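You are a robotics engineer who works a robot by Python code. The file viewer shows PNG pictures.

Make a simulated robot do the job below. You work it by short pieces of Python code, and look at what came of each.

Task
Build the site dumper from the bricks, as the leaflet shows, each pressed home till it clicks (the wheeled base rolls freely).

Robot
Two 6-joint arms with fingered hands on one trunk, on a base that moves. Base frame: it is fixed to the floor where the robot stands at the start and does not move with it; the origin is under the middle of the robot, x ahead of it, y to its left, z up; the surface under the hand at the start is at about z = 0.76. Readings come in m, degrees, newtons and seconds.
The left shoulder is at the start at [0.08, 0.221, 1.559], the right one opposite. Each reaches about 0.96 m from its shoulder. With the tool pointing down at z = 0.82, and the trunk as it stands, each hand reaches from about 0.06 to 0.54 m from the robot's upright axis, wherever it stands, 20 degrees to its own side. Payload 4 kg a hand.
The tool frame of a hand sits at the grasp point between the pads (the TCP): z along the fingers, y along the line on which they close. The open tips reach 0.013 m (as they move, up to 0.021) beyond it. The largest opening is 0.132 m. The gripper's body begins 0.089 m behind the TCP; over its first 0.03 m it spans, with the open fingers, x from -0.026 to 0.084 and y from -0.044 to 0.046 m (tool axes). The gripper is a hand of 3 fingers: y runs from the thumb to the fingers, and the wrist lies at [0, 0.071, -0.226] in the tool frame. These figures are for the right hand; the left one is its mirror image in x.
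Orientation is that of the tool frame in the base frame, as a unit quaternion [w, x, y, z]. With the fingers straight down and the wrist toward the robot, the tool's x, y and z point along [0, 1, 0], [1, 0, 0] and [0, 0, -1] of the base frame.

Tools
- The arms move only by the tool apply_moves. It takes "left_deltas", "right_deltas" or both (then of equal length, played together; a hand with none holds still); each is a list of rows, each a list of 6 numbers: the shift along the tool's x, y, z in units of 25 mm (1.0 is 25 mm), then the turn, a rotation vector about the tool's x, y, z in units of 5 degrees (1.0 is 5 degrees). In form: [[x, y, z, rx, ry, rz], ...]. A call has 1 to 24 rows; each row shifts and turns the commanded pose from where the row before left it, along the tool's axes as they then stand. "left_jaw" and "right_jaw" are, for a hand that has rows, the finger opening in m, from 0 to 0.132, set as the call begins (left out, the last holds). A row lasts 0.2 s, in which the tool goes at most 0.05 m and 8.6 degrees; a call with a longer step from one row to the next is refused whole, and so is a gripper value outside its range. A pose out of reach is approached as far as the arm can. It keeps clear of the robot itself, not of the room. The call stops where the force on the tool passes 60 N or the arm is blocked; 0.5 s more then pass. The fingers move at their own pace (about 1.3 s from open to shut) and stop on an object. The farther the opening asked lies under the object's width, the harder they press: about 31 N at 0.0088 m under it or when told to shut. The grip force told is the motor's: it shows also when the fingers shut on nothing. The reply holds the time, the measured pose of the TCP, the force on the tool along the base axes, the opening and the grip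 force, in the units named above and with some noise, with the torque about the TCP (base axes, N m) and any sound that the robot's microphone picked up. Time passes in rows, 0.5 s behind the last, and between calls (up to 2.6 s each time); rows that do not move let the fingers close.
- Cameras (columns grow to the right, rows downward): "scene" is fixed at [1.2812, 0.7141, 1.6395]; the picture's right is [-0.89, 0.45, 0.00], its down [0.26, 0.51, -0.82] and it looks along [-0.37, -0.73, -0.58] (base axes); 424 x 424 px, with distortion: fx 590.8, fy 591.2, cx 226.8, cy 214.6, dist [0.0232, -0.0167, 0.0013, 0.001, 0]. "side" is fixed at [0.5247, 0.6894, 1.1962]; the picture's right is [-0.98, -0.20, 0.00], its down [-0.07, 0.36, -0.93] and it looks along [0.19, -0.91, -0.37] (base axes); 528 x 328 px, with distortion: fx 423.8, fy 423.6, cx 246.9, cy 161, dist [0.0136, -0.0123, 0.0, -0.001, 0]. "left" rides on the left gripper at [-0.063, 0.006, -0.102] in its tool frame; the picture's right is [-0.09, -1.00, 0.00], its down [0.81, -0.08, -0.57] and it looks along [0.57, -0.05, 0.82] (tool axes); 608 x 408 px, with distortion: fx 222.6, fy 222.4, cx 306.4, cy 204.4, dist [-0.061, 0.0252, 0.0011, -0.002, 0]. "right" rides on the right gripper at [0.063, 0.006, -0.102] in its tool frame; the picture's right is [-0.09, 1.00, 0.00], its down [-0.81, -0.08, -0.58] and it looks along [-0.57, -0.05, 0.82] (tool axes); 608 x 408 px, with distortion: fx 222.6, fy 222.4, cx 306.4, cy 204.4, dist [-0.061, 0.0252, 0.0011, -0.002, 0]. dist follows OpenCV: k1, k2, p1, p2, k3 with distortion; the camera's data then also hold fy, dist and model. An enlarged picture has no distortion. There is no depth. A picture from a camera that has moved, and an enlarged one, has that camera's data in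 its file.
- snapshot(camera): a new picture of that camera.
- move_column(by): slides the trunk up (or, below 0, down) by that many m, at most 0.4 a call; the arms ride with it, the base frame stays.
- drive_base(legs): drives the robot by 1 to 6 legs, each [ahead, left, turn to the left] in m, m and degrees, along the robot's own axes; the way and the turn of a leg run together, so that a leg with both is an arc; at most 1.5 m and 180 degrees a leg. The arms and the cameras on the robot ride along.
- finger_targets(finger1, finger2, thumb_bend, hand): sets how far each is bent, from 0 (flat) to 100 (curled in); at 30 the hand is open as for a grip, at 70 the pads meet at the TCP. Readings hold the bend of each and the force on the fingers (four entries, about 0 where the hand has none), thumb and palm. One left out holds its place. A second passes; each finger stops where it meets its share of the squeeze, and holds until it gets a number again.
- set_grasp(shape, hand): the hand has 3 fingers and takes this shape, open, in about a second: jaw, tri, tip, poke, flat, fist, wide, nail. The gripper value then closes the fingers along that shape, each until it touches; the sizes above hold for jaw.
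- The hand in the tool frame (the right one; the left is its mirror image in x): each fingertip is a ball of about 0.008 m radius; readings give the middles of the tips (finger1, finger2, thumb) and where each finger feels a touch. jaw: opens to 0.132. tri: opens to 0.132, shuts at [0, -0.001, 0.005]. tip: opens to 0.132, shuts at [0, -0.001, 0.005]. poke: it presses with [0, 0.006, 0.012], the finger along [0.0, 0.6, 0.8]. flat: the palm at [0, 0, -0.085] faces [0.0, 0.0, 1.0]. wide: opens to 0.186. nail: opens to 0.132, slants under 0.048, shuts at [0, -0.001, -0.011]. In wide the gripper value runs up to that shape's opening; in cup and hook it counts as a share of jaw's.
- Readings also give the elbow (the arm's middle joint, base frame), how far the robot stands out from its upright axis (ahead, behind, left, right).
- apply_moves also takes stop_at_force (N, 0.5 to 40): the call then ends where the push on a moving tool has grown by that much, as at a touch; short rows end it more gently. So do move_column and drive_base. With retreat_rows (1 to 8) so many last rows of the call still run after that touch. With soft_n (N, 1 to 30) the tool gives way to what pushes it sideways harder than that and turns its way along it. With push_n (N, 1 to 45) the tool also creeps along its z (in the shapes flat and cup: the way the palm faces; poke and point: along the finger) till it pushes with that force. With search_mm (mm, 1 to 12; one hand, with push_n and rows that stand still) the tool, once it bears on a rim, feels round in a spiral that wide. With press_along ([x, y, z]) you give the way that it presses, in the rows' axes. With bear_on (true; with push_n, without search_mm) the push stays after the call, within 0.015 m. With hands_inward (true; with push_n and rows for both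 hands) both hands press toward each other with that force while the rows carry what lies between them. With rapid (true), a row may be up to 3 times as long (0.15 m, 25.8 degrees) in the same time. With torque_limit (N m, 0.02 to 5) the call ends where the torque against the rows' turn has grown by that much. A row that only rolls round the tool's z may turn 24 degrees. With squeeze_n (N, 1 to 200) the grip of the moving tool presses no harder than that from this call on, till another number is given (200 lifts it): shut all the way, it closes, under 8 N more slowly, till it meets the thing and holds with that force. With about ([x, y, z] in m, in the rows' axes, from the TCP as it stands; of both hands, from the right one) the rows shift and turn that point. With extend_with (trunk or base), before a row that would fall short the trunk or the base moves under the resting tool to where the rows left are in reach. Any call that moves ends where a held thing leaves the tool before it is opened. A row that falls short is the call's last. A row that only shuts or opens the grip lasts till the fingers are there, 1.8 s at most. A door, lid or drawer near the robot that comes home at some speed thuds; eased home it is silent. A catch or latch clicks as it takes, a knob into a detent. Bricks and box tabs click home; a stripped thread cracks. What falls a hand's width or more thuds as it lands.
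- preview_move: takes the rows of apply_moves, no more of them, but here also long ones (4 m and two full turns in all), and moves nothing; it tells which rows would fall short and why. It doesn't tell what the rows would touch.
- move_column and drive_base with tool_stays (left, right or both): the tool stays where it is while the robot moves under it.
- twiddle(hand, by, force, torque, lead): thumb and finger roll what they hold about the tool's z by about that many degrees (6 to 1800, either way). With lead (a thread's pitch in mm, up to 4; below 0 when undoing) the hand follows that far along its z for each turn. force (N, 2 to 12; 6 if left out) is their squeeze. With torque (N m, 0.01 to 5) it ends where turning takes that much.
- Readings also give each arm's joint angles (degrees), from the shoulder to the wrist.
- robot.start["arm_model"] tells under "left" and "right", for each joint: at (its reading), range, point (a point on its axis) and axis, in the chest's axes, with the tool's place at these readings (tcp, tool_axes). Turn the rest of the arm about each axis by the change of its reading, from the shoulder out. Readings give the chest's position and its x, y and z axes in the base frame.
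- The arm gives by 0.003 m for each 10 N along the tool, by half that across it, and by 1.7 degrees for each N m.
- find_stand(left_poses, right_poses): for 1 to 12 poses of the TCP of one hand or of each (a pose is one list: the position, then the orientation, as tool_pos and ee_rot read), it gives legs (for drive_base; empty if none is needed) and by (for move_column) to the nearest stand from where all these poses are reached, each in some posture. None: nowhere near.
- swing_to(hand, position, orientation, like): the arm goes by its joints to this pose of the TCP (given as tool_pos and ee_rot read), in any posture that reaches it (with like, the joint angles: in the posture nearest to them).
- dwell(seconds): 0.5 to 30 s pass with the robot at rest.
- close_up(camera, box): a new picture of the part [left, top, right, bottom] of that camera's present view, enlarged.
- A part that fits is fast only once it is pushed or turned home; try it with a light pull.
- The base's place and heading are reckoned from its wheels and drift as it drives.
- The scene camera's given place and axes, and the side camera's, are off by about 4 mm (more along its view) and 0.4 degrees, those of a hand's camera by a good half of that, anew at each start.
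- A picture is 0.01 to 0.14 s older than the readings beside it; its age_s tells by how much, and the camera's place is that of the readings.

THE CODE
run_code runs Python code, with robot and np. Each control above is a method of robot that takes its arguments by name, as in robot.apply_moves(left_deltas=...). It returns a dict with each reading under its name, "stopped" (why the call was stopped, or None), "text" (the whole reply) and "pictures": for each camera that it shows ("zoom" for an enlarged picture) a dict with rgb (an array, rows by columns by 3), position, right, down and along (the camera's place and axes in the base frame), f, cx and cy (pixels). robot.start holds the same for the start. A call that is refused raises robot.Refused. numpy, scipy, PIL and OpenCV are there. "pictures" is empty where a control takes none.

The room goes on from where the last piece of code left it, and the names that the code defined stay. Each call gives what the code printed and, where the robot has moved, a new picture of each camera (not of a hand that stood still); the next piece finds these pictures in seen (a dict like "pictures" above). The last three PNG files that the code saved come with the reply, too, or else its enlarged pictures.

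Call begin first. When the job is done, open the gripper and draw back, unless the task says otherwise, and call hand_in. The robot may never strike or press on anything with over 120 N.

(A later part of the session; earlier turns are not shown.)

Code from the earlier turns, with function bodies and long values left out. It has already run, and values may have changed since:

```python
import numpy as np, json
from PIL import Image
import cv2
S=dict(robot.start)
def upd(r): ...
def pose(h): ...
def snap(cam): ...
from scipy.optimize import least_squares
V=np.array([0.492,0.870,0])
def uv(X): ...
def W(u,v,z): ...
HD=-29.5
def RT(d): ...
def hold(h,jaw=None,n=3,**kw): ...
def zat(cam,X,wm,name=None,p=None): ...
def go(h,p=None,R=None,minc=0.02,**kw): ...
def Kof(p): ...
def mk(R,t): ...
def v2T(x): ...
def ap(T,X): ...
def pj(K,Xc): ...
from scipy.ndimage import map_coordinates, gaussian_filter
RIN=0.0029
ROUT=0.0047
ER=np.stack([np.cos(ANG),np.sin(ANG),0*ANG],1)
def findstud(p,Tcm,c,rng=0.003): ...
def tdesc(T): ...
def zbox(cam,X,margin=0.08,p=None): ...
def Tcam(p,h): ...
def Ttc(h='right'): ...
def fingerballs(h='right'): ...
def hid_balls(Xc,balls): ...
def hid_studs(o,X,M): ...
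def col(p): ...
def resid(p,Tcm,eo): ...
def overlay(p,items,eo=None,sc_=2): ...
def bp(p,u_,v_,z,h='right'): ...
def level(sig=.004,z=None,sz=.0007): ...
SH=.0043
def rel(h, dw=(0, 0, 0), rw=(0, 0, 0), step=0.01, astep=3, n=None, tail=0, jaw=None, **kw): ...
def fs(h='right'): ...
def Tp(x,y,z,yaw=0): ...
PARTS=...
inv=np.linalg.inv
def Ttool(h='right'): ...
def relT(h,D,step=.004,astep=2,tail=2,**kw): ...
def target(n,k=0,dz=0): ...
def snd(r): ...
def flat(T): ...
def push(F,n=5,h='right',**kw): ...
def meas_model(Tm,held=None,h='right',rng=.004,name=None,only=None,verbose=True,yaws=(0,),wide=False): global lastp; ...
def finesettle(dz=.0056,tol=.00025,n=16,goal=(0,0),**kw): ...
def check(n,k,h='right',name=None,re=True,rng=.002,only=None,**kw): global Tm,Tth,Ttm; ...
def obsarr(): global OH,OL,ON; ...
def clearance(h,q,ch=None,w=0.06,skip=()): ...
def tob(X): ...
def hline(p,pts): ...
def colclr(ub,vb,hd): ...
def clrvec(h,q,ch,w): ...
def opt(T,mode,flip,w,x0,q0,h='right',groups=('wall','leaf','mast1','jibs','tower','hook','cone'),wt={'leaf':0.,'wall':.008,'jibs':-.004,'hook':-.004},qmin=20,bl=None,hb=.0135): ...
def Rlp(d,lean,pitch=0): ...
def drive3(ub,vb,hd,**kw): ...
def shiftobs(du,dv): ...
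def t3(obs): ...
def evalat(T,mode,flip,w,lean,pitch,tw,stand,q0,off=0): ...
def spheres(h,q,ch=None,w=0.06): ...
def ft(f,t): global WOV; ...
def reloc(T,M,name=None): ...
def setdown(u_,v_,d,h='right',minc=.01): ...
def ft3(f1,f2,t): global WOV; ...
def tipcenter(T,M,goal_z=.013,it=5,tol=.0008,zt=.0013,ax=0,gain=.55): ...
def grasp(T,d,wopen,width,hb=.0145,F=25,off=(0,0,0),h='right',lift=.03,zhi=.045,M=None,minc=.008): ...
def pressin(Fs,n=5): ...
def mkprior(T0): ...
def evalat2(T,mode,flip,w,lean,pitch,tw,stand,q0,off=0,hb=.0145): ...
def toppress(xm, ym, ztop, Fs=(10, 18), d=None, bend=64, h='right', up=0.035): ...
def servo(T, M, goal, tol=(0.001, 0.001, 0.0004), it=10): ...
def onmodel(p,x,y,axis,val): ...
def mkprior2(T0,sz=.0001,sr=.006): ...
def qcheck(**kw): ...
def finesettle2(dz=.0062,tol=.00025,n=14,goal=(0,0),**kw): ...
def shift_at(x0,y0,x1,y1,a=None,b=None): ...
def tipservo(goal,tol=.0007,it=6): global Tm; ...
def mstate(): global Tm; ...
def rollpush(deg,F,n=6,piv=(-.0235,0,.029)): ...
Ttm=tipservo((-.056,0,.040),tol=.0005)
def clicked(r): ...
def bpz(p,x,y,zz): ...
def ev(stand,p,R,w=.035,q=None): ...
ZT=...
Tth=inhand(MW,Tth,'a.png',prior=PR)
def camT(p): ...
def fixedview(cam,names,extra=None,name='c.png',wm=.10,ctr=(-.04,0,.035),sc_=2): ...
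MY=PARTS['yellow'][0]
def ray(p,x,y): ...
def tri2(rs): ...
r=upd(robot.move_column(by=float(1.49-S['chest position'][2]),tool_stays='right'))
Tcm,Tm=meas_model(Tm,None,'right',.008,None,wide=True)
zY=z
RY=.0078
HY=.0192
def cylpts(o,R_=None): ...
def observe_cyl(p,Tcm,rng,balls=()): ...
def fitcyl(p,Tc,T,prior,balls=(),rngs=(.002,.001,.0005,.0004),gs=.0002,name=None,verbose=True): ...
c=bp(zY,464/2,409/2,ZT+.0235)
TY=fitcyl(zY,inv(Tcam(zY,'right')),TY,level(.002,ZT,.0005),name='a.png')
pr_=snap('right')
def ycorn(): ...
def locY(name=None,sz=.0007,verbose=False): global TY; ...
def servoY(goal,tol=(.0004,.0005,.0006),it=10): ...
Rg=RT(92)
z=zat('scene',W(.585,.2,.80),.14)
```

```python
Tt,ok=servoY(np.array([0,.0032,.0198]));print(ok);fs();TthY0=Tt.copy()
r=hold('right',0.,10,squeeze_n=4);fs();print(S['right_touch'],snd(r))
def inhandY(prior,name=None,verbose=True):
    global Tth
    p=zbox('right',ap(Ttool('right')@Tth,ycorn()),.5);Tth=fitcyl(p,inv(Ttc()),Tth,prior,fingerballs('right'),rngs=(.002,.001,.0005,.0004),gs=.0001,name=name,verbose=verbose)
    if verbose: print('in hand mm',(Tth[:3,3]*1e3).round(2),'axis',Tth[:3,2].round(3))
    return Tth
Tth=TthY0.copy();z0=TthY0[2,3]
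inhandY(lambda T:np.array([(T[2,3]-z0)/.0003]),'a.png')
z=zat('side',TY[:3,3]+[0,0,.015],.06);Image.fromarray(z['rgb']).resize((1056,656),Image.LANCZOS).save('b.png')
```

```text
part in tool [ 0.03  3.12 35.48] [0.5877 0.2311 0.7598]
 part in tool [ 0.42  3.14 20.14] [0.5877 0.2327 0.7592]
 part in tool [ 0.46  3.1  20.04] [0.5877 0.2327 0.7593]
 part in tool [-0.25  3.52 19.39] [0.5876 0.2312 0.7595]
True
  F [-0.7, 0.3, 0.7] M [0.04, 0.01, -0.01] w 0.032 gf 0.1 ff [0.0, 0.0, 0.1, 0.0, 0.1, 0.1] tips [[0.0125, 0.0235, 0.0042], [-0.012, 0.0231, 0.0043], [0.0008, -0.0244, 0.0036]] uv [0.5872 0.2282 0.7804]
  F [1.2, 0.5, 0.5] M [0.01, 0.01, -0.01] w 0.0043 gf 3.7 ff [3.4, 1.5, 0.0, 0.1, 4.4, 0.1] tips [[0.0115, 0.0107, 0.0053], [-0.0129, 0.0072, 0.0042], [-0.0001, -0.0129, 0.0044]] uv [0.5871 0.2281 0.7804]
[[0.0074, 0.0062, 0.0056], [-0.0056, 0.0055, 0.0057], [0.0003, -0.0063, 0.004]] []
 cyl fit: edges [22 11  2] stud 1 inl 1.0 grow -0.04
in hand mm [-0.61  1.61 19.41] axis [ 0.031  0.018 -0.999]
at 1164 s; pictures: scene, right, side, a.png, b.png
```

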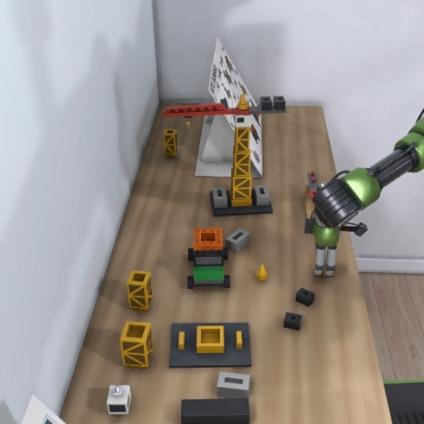

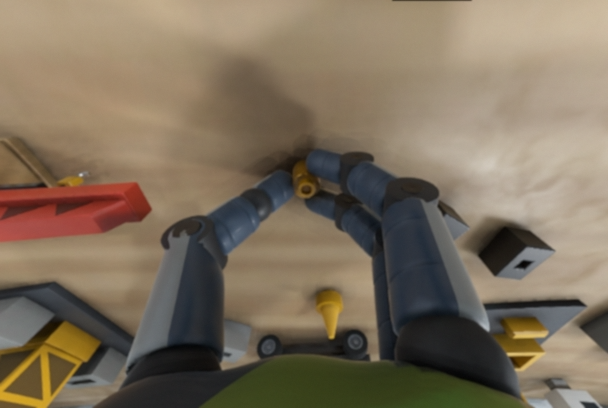

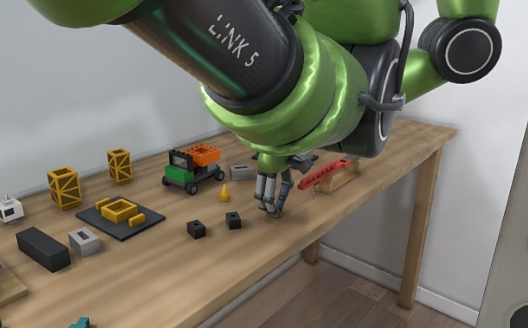

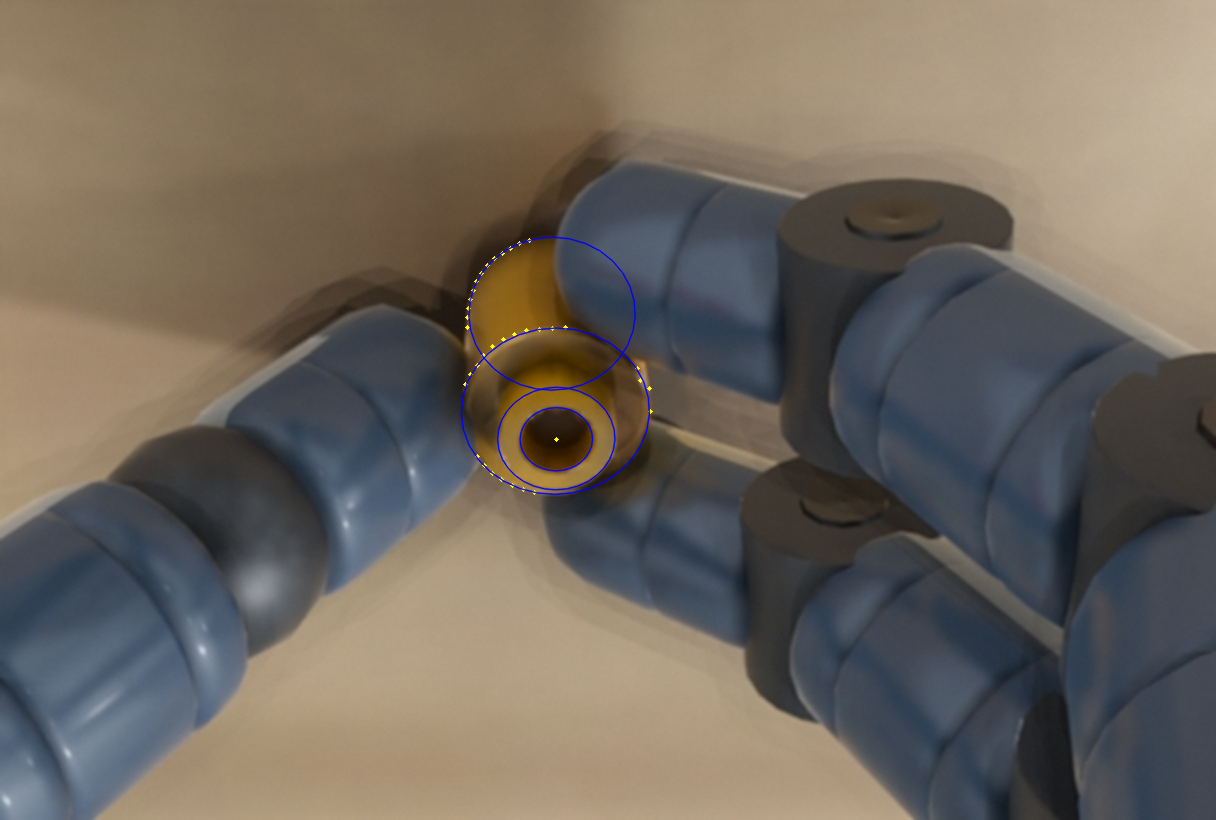

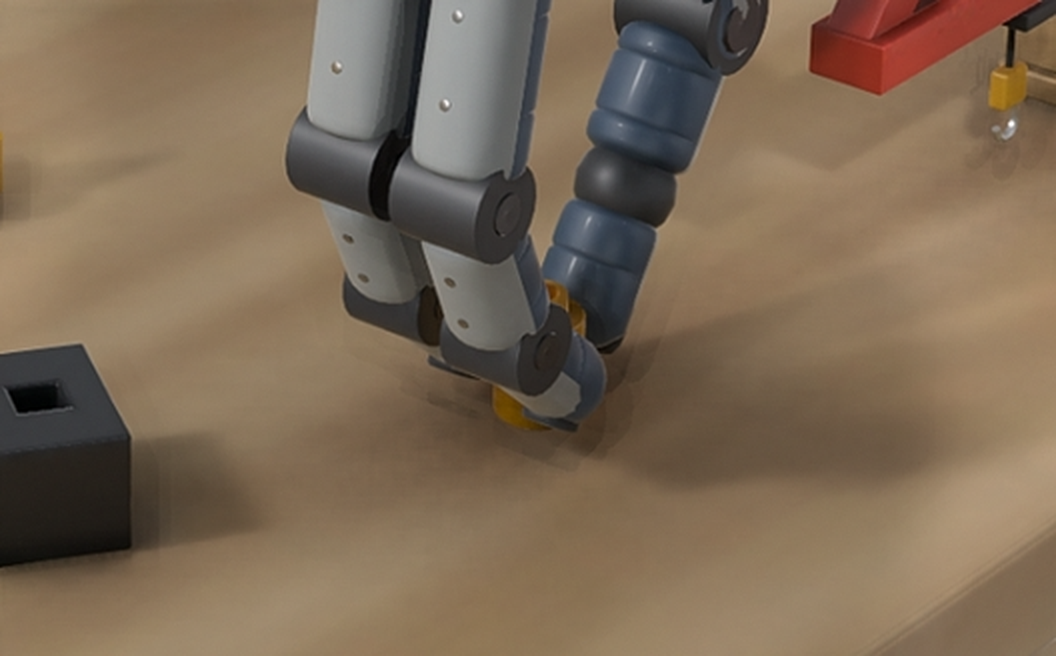

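```python
r=hold('right',0.,6,squeeze_n=10);fs();print(S['right_touch'],snd(r))
PY=lambda T:np.array([(T[2,3]-z0)/.0004])
inhandY(PY)
ff=S['right_finger forces']
if min(ff[0],ff[1])>1.5 and ff[4]>5 and abs(Tth[2,2])>.99:
    r=rel('right',[0,0,.006],step=.003,tail=2);fs();inhandY(PY)
    r=rel('right',[0,0,.03]+V*.004,step=.008,tail=2);fs();print(snd(r))
inhandY(PY,'a.png')
z=zat('side',ap(Ttool('right')@Tth,np.array([0,0,.012])),.06);Image.fromarray(z['rgb']).resize((1056,656),Image.LANCZOS).save('b.png')
z=zat('scene',ap(Ttool('right')@Tth,np.array([0,0,.012])),.06);Image.fromarray(z['rgb']).resize((848,848),Image.LANCZOS).save('c.png')
```

```text
F [0.7, 0.1, -0.2] M [0.0, -0.01, -0.01] w 0.0042 gf 6.6 ff [5.7, 2.7, 0.1, 0.0, 7.5, 0.0] tips [[0.0115, 0.0107, 0.0053], [-0.0123, 0.0059, 0.0049], [-0.0001, -0.0129, 0.0044]] uv [0.5871 0.2282 0.7804]
[[0.0069, 0.006, 0.0042], [-0.0074, 0.0043, 0.0048], [-0.0001, -0.0064, 0.0038]] []
 cyl fit: edges [19 11  1] stud 1 inl 1.0 grow -0.01
in hand mm [-0.7   1.48 19.4 ] axis [ 0.023  0.045 -0.999]
  F [0.8, -0.3, -0.1] M [-0.01, -0.03, -0.04] w 0.0042 gf 6.6 ff [5.6, 2.6, 0.0, 0.0, 7.4, 0.1] tips [[0.0115, 0.0107, 0.0053], [-0.0123, 0.0059, 0.0049], [-0.0001, -0.0129, 0.0044]] uv [0.5882 0.2262 0.7844]
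 cyl fit: edges [20 12  1] stud 1 inl 1.0 grow -0.03
in hand mm [-0.54  1.39 19.42] axis [ 0.016  0.05  -0.999]
  F [0.1, -0.2, 0.3] M [0.02, -0.01, 0.01] w 0.004 gf 7.0 ff [5.9, 2.5, 0.0, 0.1, 7.1, 0.1] tips [[0.0115, 0.0107, 0.0053], [-0.012, 0.0067, 0.0049], [-0.0001, -0.0129, 0.0044]] uv [0.5884 0.2318 0.815 ]
[]
 cyl fit: edges [21 12  1] stud 1 inl 0.97 grow -0.07
in hand mm [-0.55  1.37 19.49] axis [ 0.012  0.056 -0.998]
at 1168 s; pictures: scene, right, side, a.png, b.png, c.png
```

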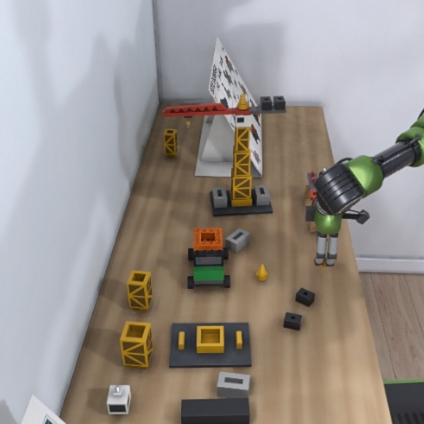

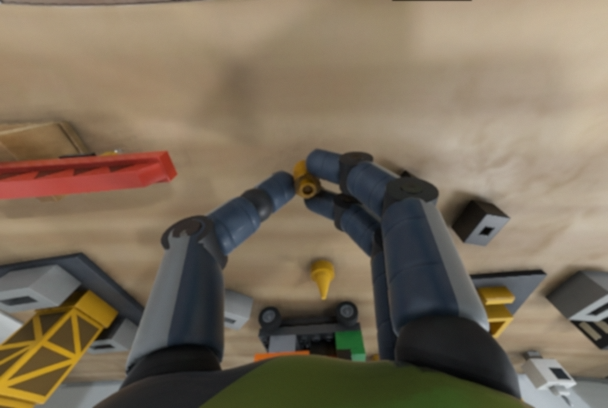

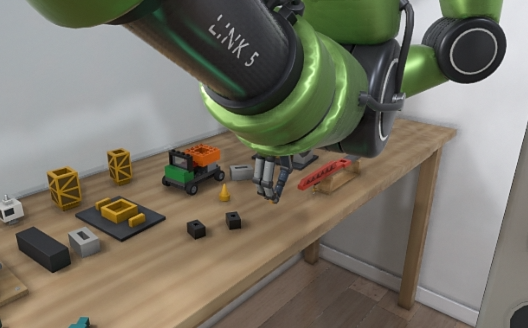

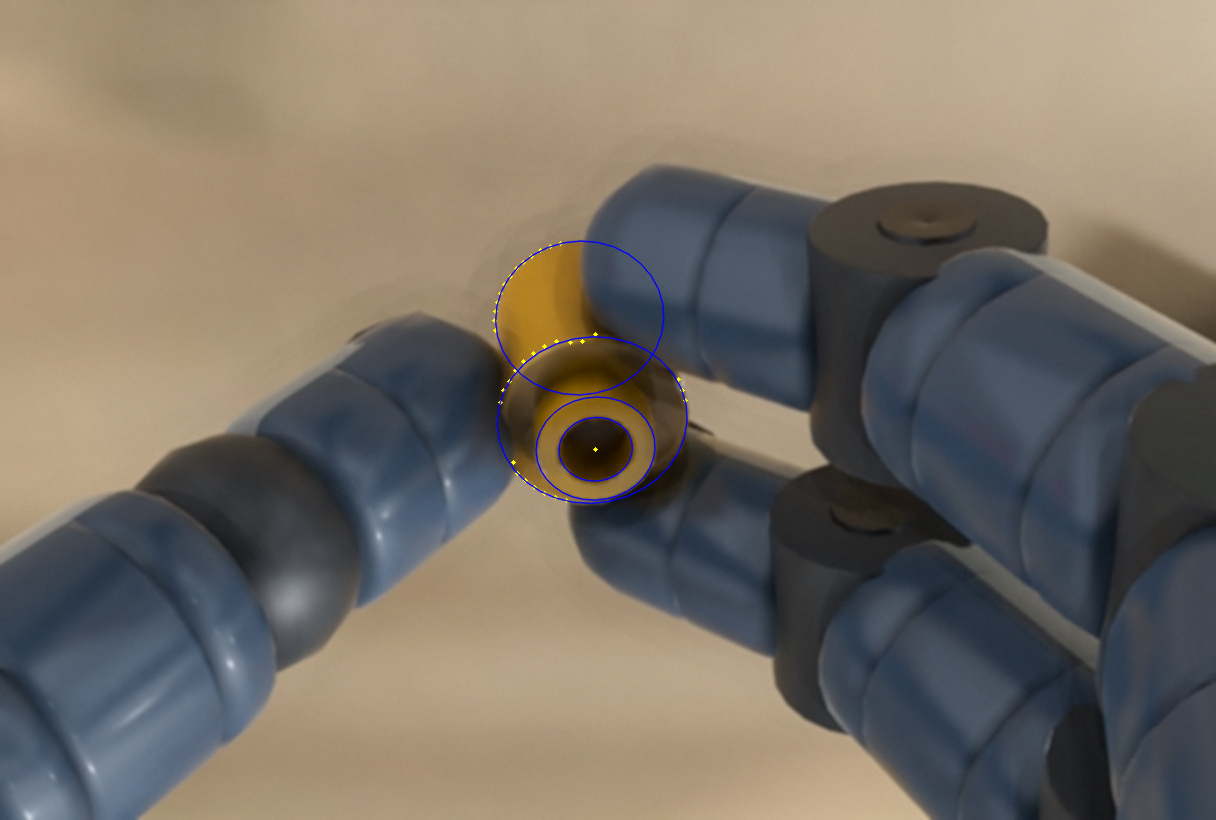

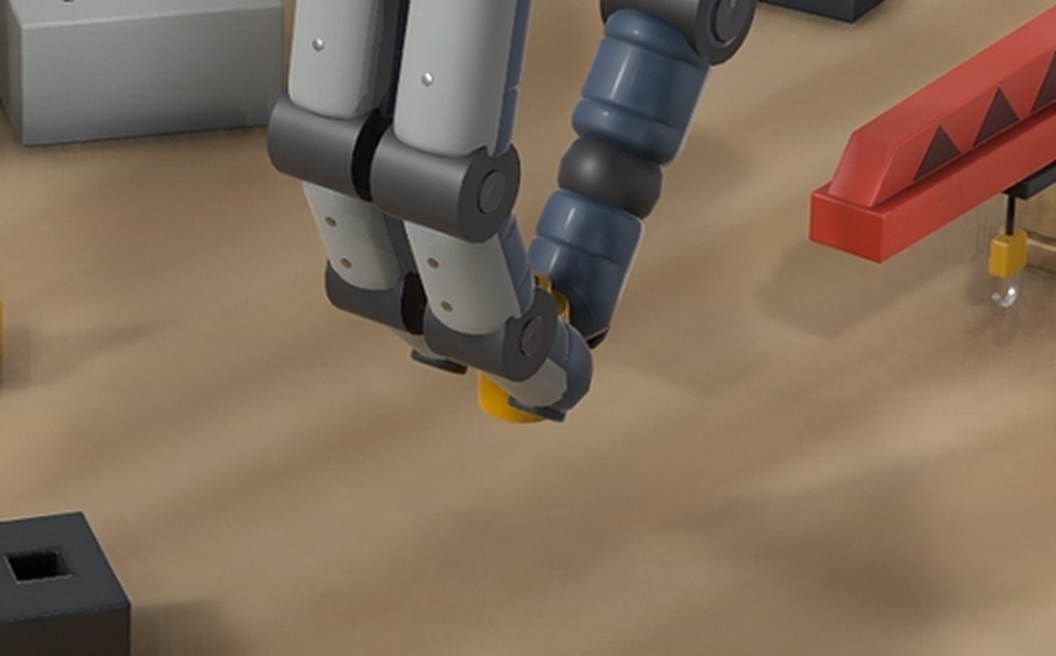

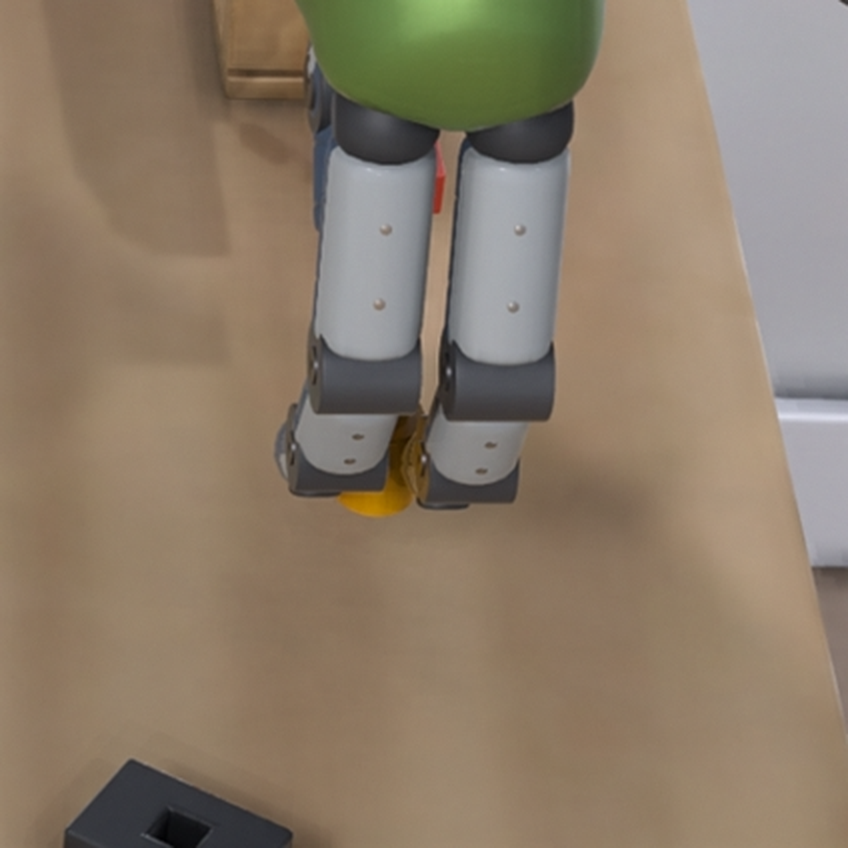

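```python
cur='yellow';print(PARTS[cur][1][:3,3])
def alignY():
    # turn the round part's frame about its own axis so that the hand keeps its heading over the dumper
    global Tth
    Tw=mk(RT(94),[0,0,0])@Tth;E_=inv(flat(Tm)@target(cur,0))[:3,:3]@Tw[:3,:3];Tth=Tth@Tp(0,0,0,-np.degrees(np.arctan2(E_[1,0],E_[0,0])))
k=0;alignY()
go('right',W(.63,.24,.862),Rlp(92,5),minc=.015,step=.012);inhandY(PY)
go('right',W(.73,.255,.905),Rlp(93,8),minc=.02,step=.015);inhandY(PY)
Tg=flat(Tm)@target(cur,0,.032)@inv(Tth);print(uv(Tg[:3,3]))
go('right',Tg[:3,3],Tg[:3,:3],minc=.02,step=.012);hold('right',None,2);fs();print(S['right_joint angles'])
inhandY(PY,'a.png')
Tcm,Tm=meas_model(Tm,(inv(Ttc())@Tth,MY),'right',.005,'b.png',wide=True);alignY()
E=check(cur,k,re=False)
```

```text
[-0.04   -0.008   0.0576]
right t 1169.4 p [ 0.6656 -0.1009  0.8618] z [ 0.078 -0.044 -0.996] yaw_y 62.53 F [0.0, -0.6, 0.2] w 0.004 gf 7.2 stop None
 cyl fit: edges [21 12  1] stud 1 inl 0.97 grow -0.03
in hand mm [-0.6   1.47 19.42] axis [ 0.015  0.054 -0.999]
right t 1171.6 p [ 0.7609 -0.1384  0.9036] z [ 0.12  -0.065 -0.991] yaw_y 63.44 F [0.1, -0.2, 0.1] w 0.004 gf 7.3 stop None
 cyl fit: edges [20 12  2] stud 1 inl 1.0 grow -0.01
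in hand mm [-0.55  1.45 19.41] axis [ 0.016  0.058 -0.998]
[0.8298 0.2621 0.9007]
right t 1174.0 p [ 0.8525 -0.1805  0.9033] z [ 0.009  0.057 -0.998] yaw_y 64.65 F [0.3, -0.6, 0.8] w 0.004 gf 6.9 stop None
  F [0.1, 0.3, 0.4] M [0.0, 0.01, 0.02] w 0.004 gf 6.9 ff [5.9, 2.7, 0.0, 0.1, 6.9, 0.0] tips [[0.0115, 0.0107, 0.0053], [-0.012, 0.0067, 0.0049], [-0.0001, -0.0129, 0.0044]] uv [0.8307 0.2625 0.9036]
[-17.6, 24.3, 0.0, 66.9, -35.2, -102.4, -76.0]
 cyl fit: edges [17 12  1] stud 1 inl 1.0 grow -0.05
in hand mm [-0.47  1.45 19.46] axis [ 0.013  0.059 -0.998]
 wide search: shift mm [1.  0.5 0. ] yaw 0 score 3.84 vs 2.19
 model: studs 17 / 19 err 0.2 0.74 [0.8418 0.2242 0.791 ] -86.2 [-0.005  0.003  1.   ] 
 brick vs seat: pos mm [-1.05  0.49 34.44] rot deg [-0.37 -0.07  0.23]
at 1174 s; pictures: scene, right, side, a.png, b.png
```

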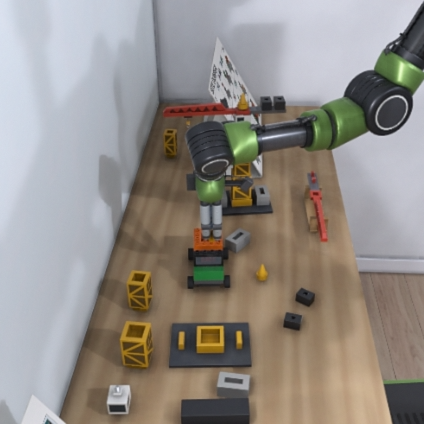

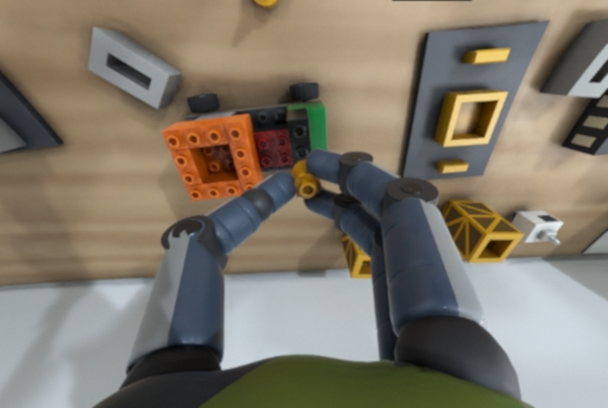

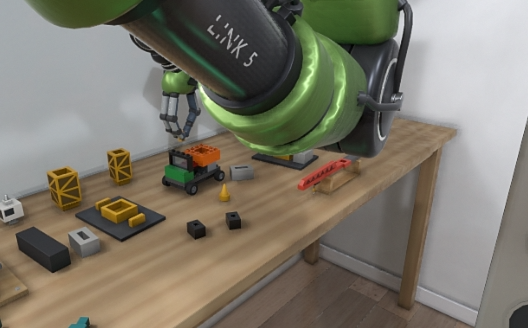

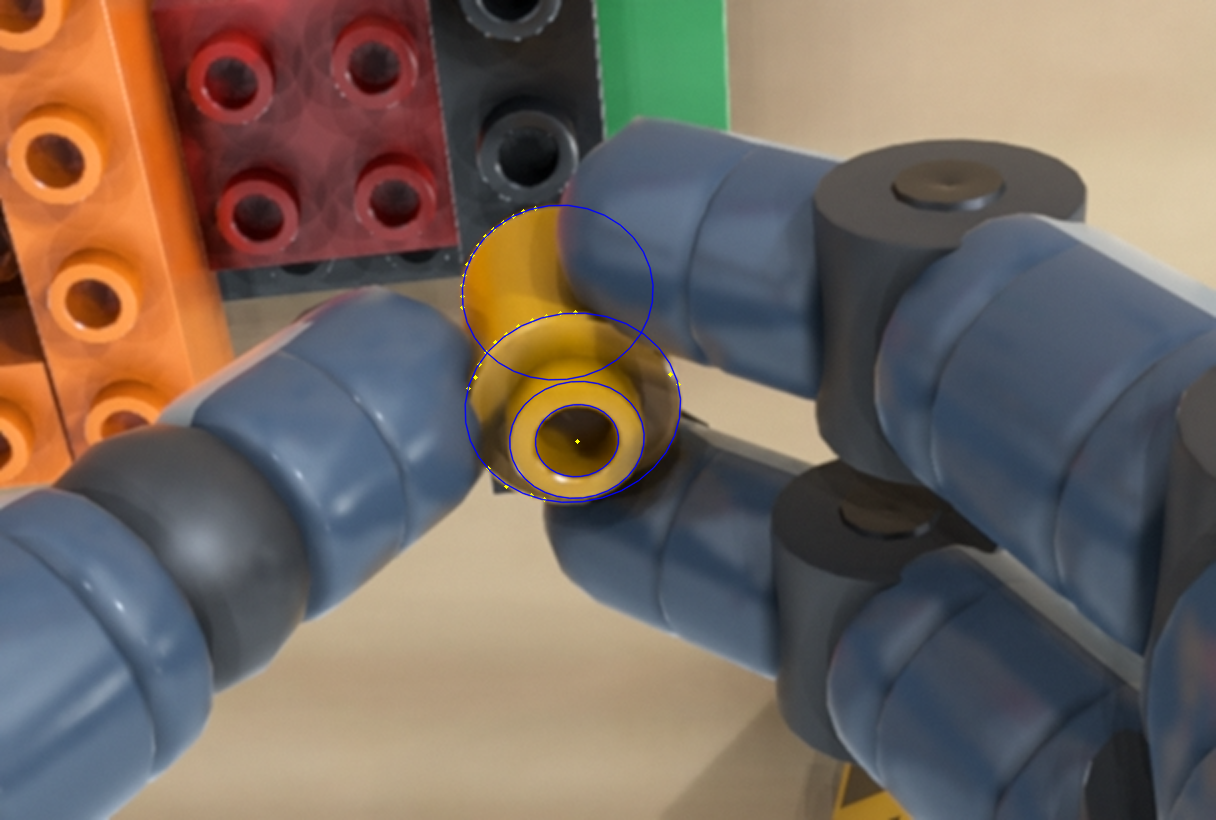

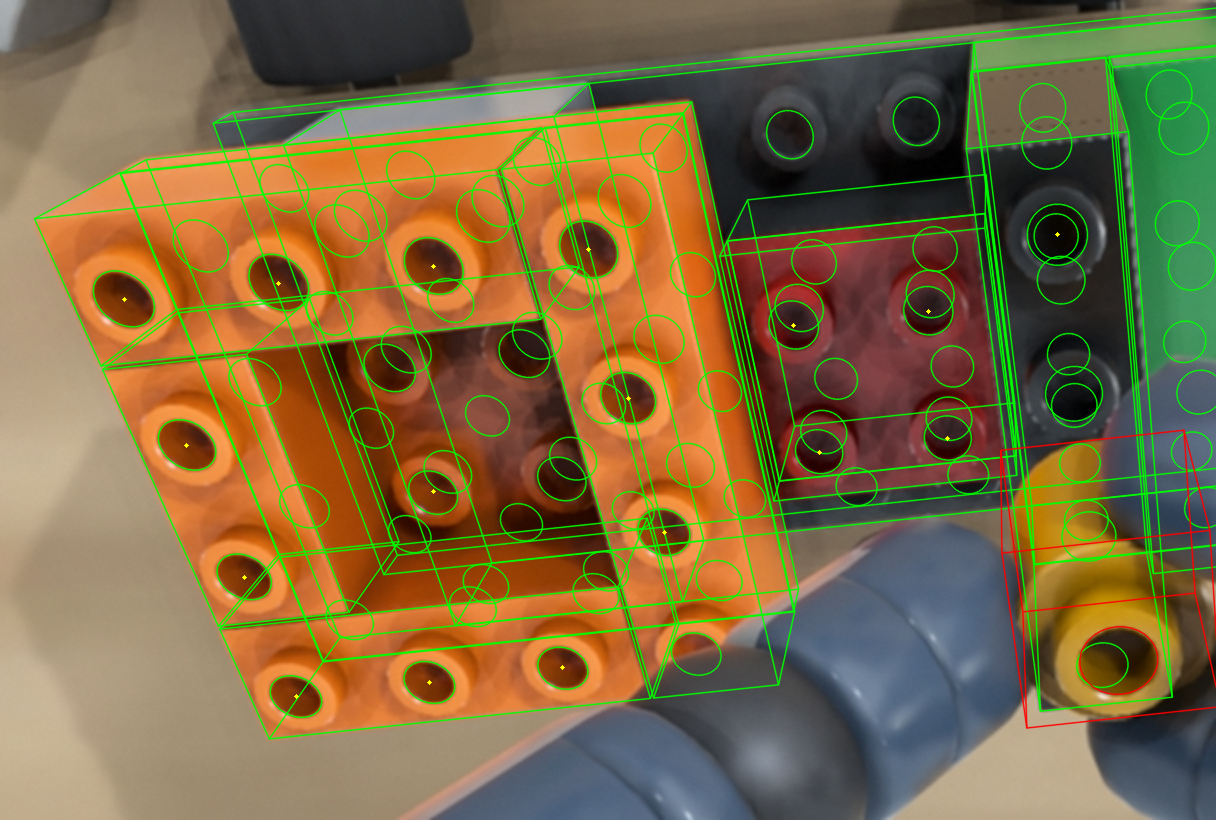

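```python
def ycheck(name=None):
    inhandY(PY,name,verbose=False);E=check(cur,k,re=False);return E
for dz in (.018,.009):
    relT('right',Ttm@target(cur,k,dz)@inv(Tth),step=.005);E=ycheck()
E,ok=finesettle(.0065,.0003);print(ok)
E=ycheck('a.png');print((Tth[:3,3]*1e3).round(2),Tth[:3,2].round(3))
def fixedcyl(cam,name,names=('o4','o3a','o3b','o2','window'),Ty=None):
    p,Tcm=fixedview(cam,list(names),None,name,.07,ctr=(-.04,-.008,.055),sc_=3);im_=np.array(Image.open(name));K=Kof(p);Ty=inv(Ttm)@Tth if Ty is None else Ty
    for r_,z_ in((RY,0),(RY,HY)): cv2.polylines(im_,[(((pj(K,ap(Tcm@Ty,ER*r_+[0,0,z_]))+.5)*3-.5)*16).astype('int32')],True,(255,0,0),1,cv2.LINE_AA,4)
    Image.fromarray(im_).save(name)
fixedcyl('side','b.png');fixedcyl('scene','c.png',names=('window',))
```

```text
brick vs seat: pos mm [-0.38 -0.87 16.49] rot deg [ 0.68 -0.11 -0.42]
 brick vs seat: pos mm [-0.24  0.17 10.63] rot deg [-0.2   0.44  0.17]
 brick vs seat: pos mm [-0.25  0.22 10.49] rot deg [-0.08  0.38  0.11]
 brick vs seat: pos mm [0.24 0.09 5.48] rot deg [0.11 0.32 0.18]
True
 brick vs seat: pos mm [0.31 0.12 5.45] rot deg [0.11 0.29 0.15]
[-0.5   1.44 19.41] [ 0.015  0.061 -0.998]
at 1178 s; pictures: scene, right, side, a.png, b.png, c.png
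```

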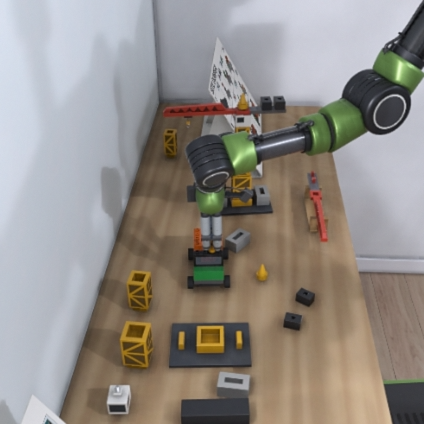

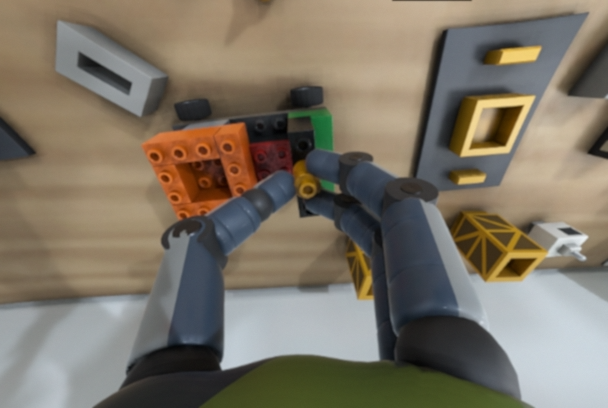

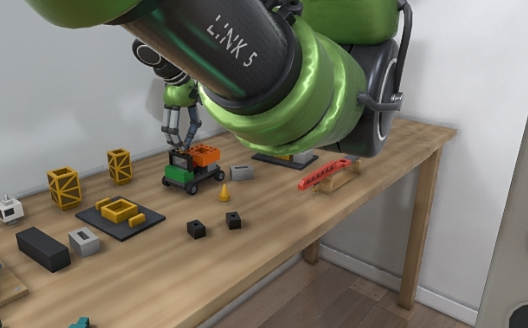

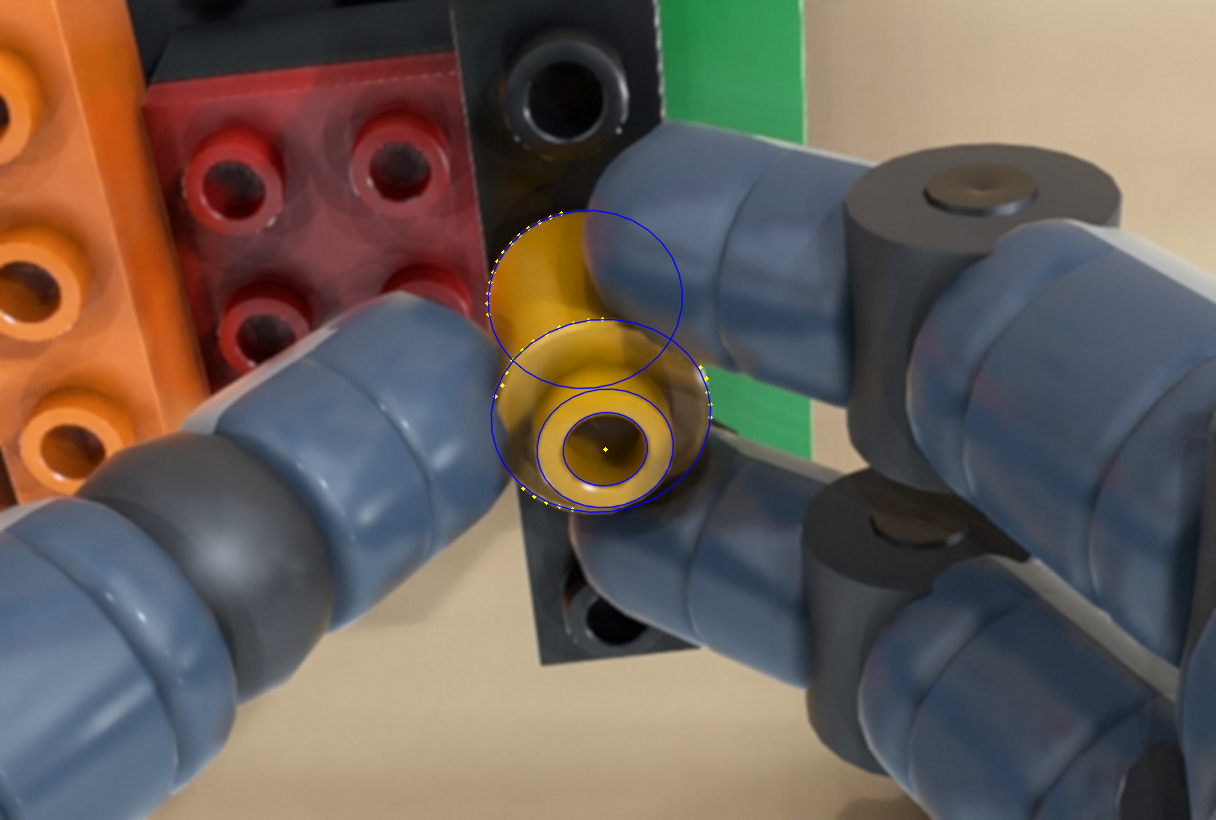

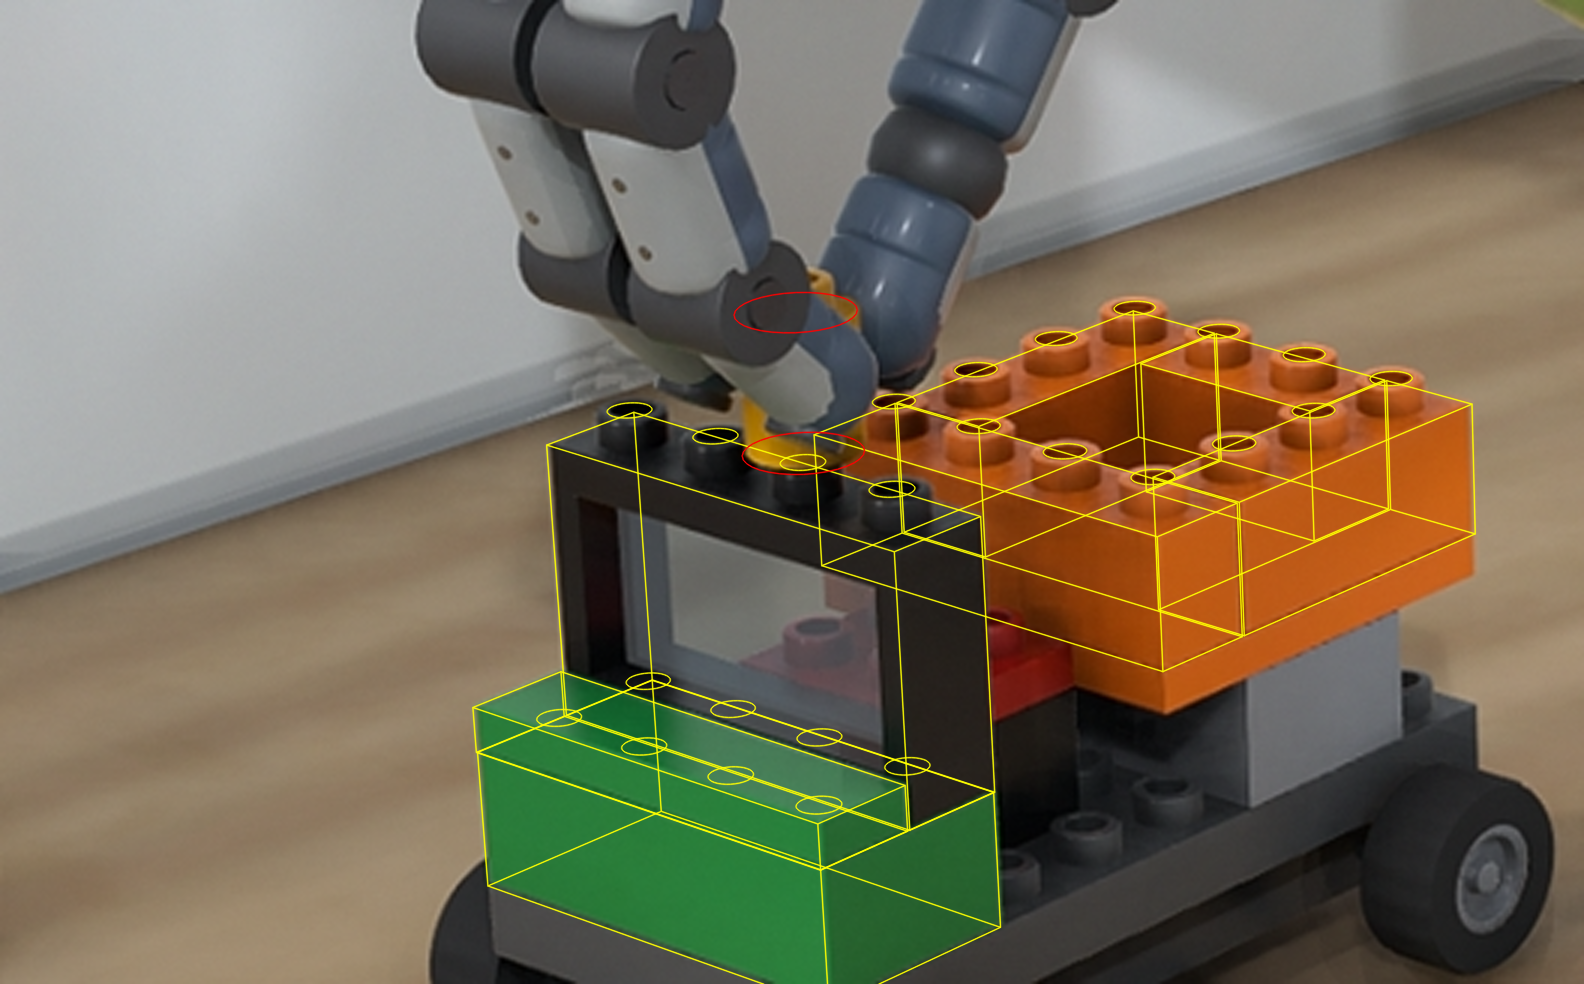

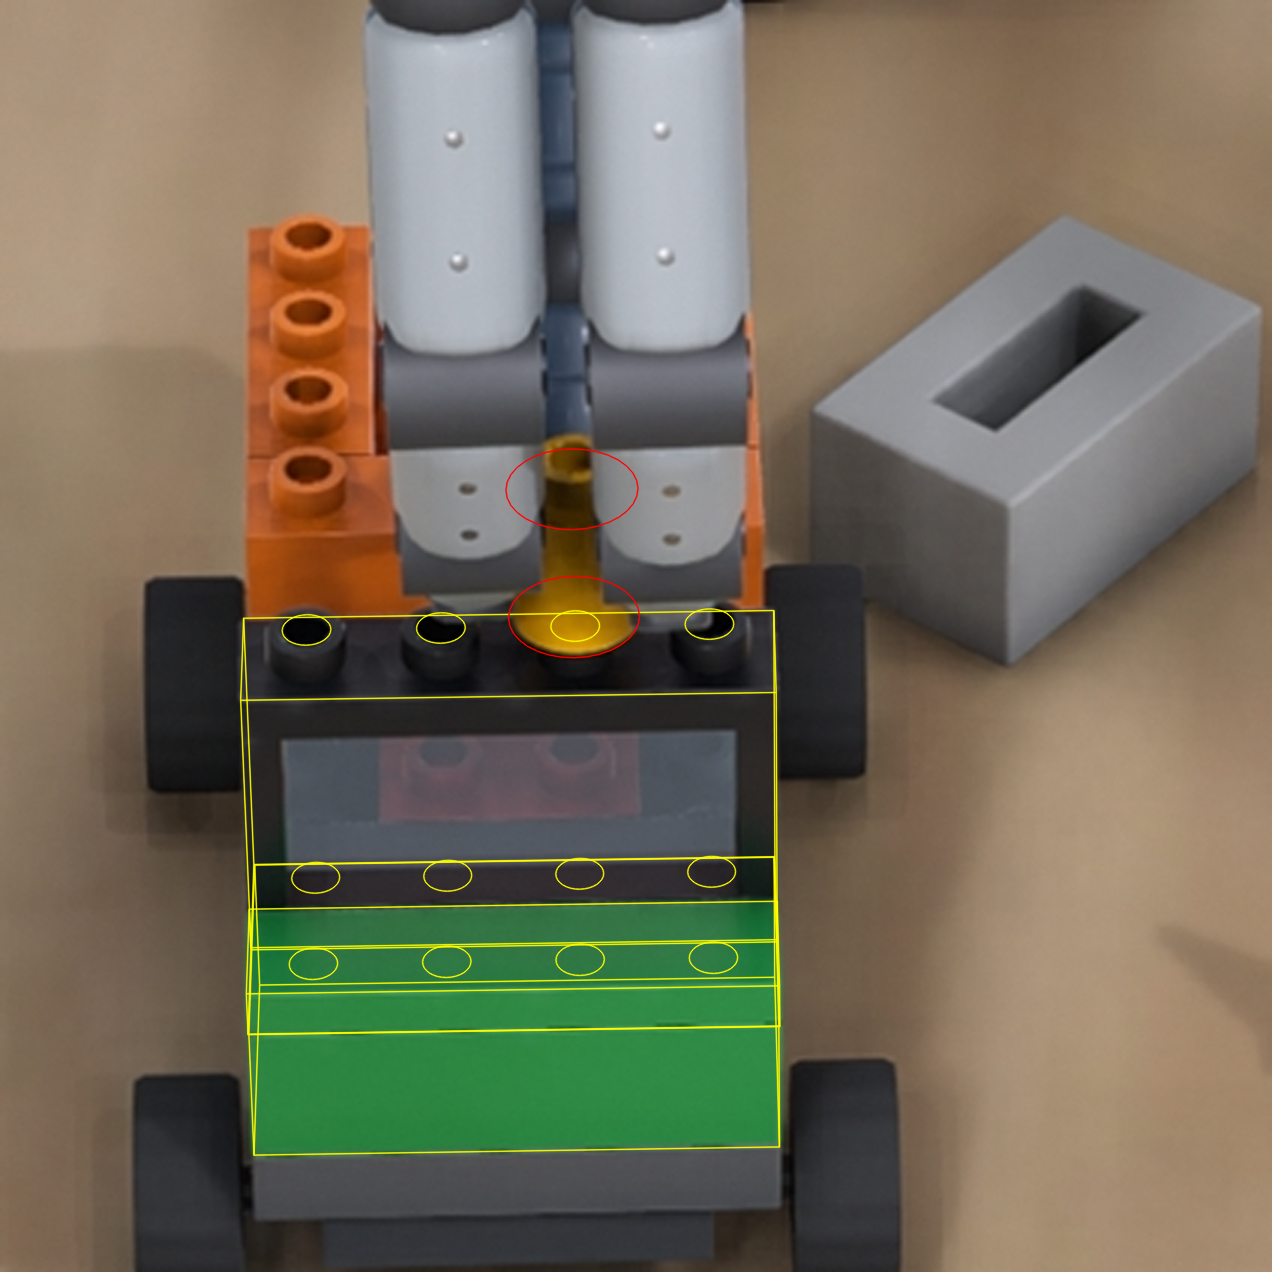

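```python
PY=lambda T:np.array([(T[0,3]+.0005)/.00015,(T[2,3]-z0)/.002])
r=push(2);E=ycheck();print((Tth[:3,3]*1e3).round(2),Tth[:3,2].round(3));ok=clicked(r)
if not ok and np.linalg.norm(E[:2,3])<.0007:
    for F in (3,5,7):
        r=push(F);E=ycheck();print((Tth[:3,3]*1e3).round(2),Tth[:3,2].round(3));ok=clicked(r)
        if ok or Tth[2,3]<.0178 or abs(Tth[2,2])<.99: break
print('CLICK',ok);fs();inhandY(PY,'a.png')
z=zat('side',ap(Tm,np.array([-.04,-.008,.055])),.07);Image.fromarray(z['rgb']).resize((1056,656),Image.LANCZOS).save('b.png')
```

```text
push 2 z 0.8721 F [0.1, 0.1, 2.6] w 0.0039 []
 brick vs seat: pos mm [0.27 0.28 3.26] rot deg [0.32 0.54 0.03]
[-0.52  1.55 19.1 ] [ 0.019  0.057 -0.998]
push 3 z 0.8721 F [-0.2, -0.4, 2.7] w 0.0041 []
 brick vs seat: pos mm [0.13 0.38 2.67] rot deg [-0.98  1.09  0.06]
[-0.5   1.73 18.88] [ 0.001  0.048 -0.999]
push 5 z 0.8695 F [0.6, -0.5, 2.6] w 0.0041 []
 brick vs seat: pos mm [0.3  0.5  0.64] rot deg [-0.9   0.88  0.06]
[-0.51  1.72 18.95] [-0.001  0.05  -0.999]
push 7 z 0.8672 F [-0.6, 0.5, 7.0] w 0.0042 ['heard: click']
 brick vs seat: pos mm [0.32 0.46 0.09] rot deg [0.1  0.27 0.06]
[-0.52  1.59 18.43] [ 0.014  0.061 -0.998]
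CLICK True
  F [-0.6, 0.5, 7.0] M [0.02, -0.02, 0.01] w 0.0042 gf 9.9 ff [8.3, 5.8, 0.1, 0.0, 10.1, 0.0] tips [[0.0127, 0.0097, 0.0048], [-0.0117, 0.0062, 0.0049], [0.0001, -0.013, 0.0038]] uv [0.8298 0.2606 0.8672]
 cyl fit: edges [23 10  2] stud 1 inl 0.97 grow -0.03
in hand mm [-0.52  1.65 18.62] axis [ 0.008  0.057 -0.998]
at 1183 s; pictures: scene, right, side, a.png, b.png
```

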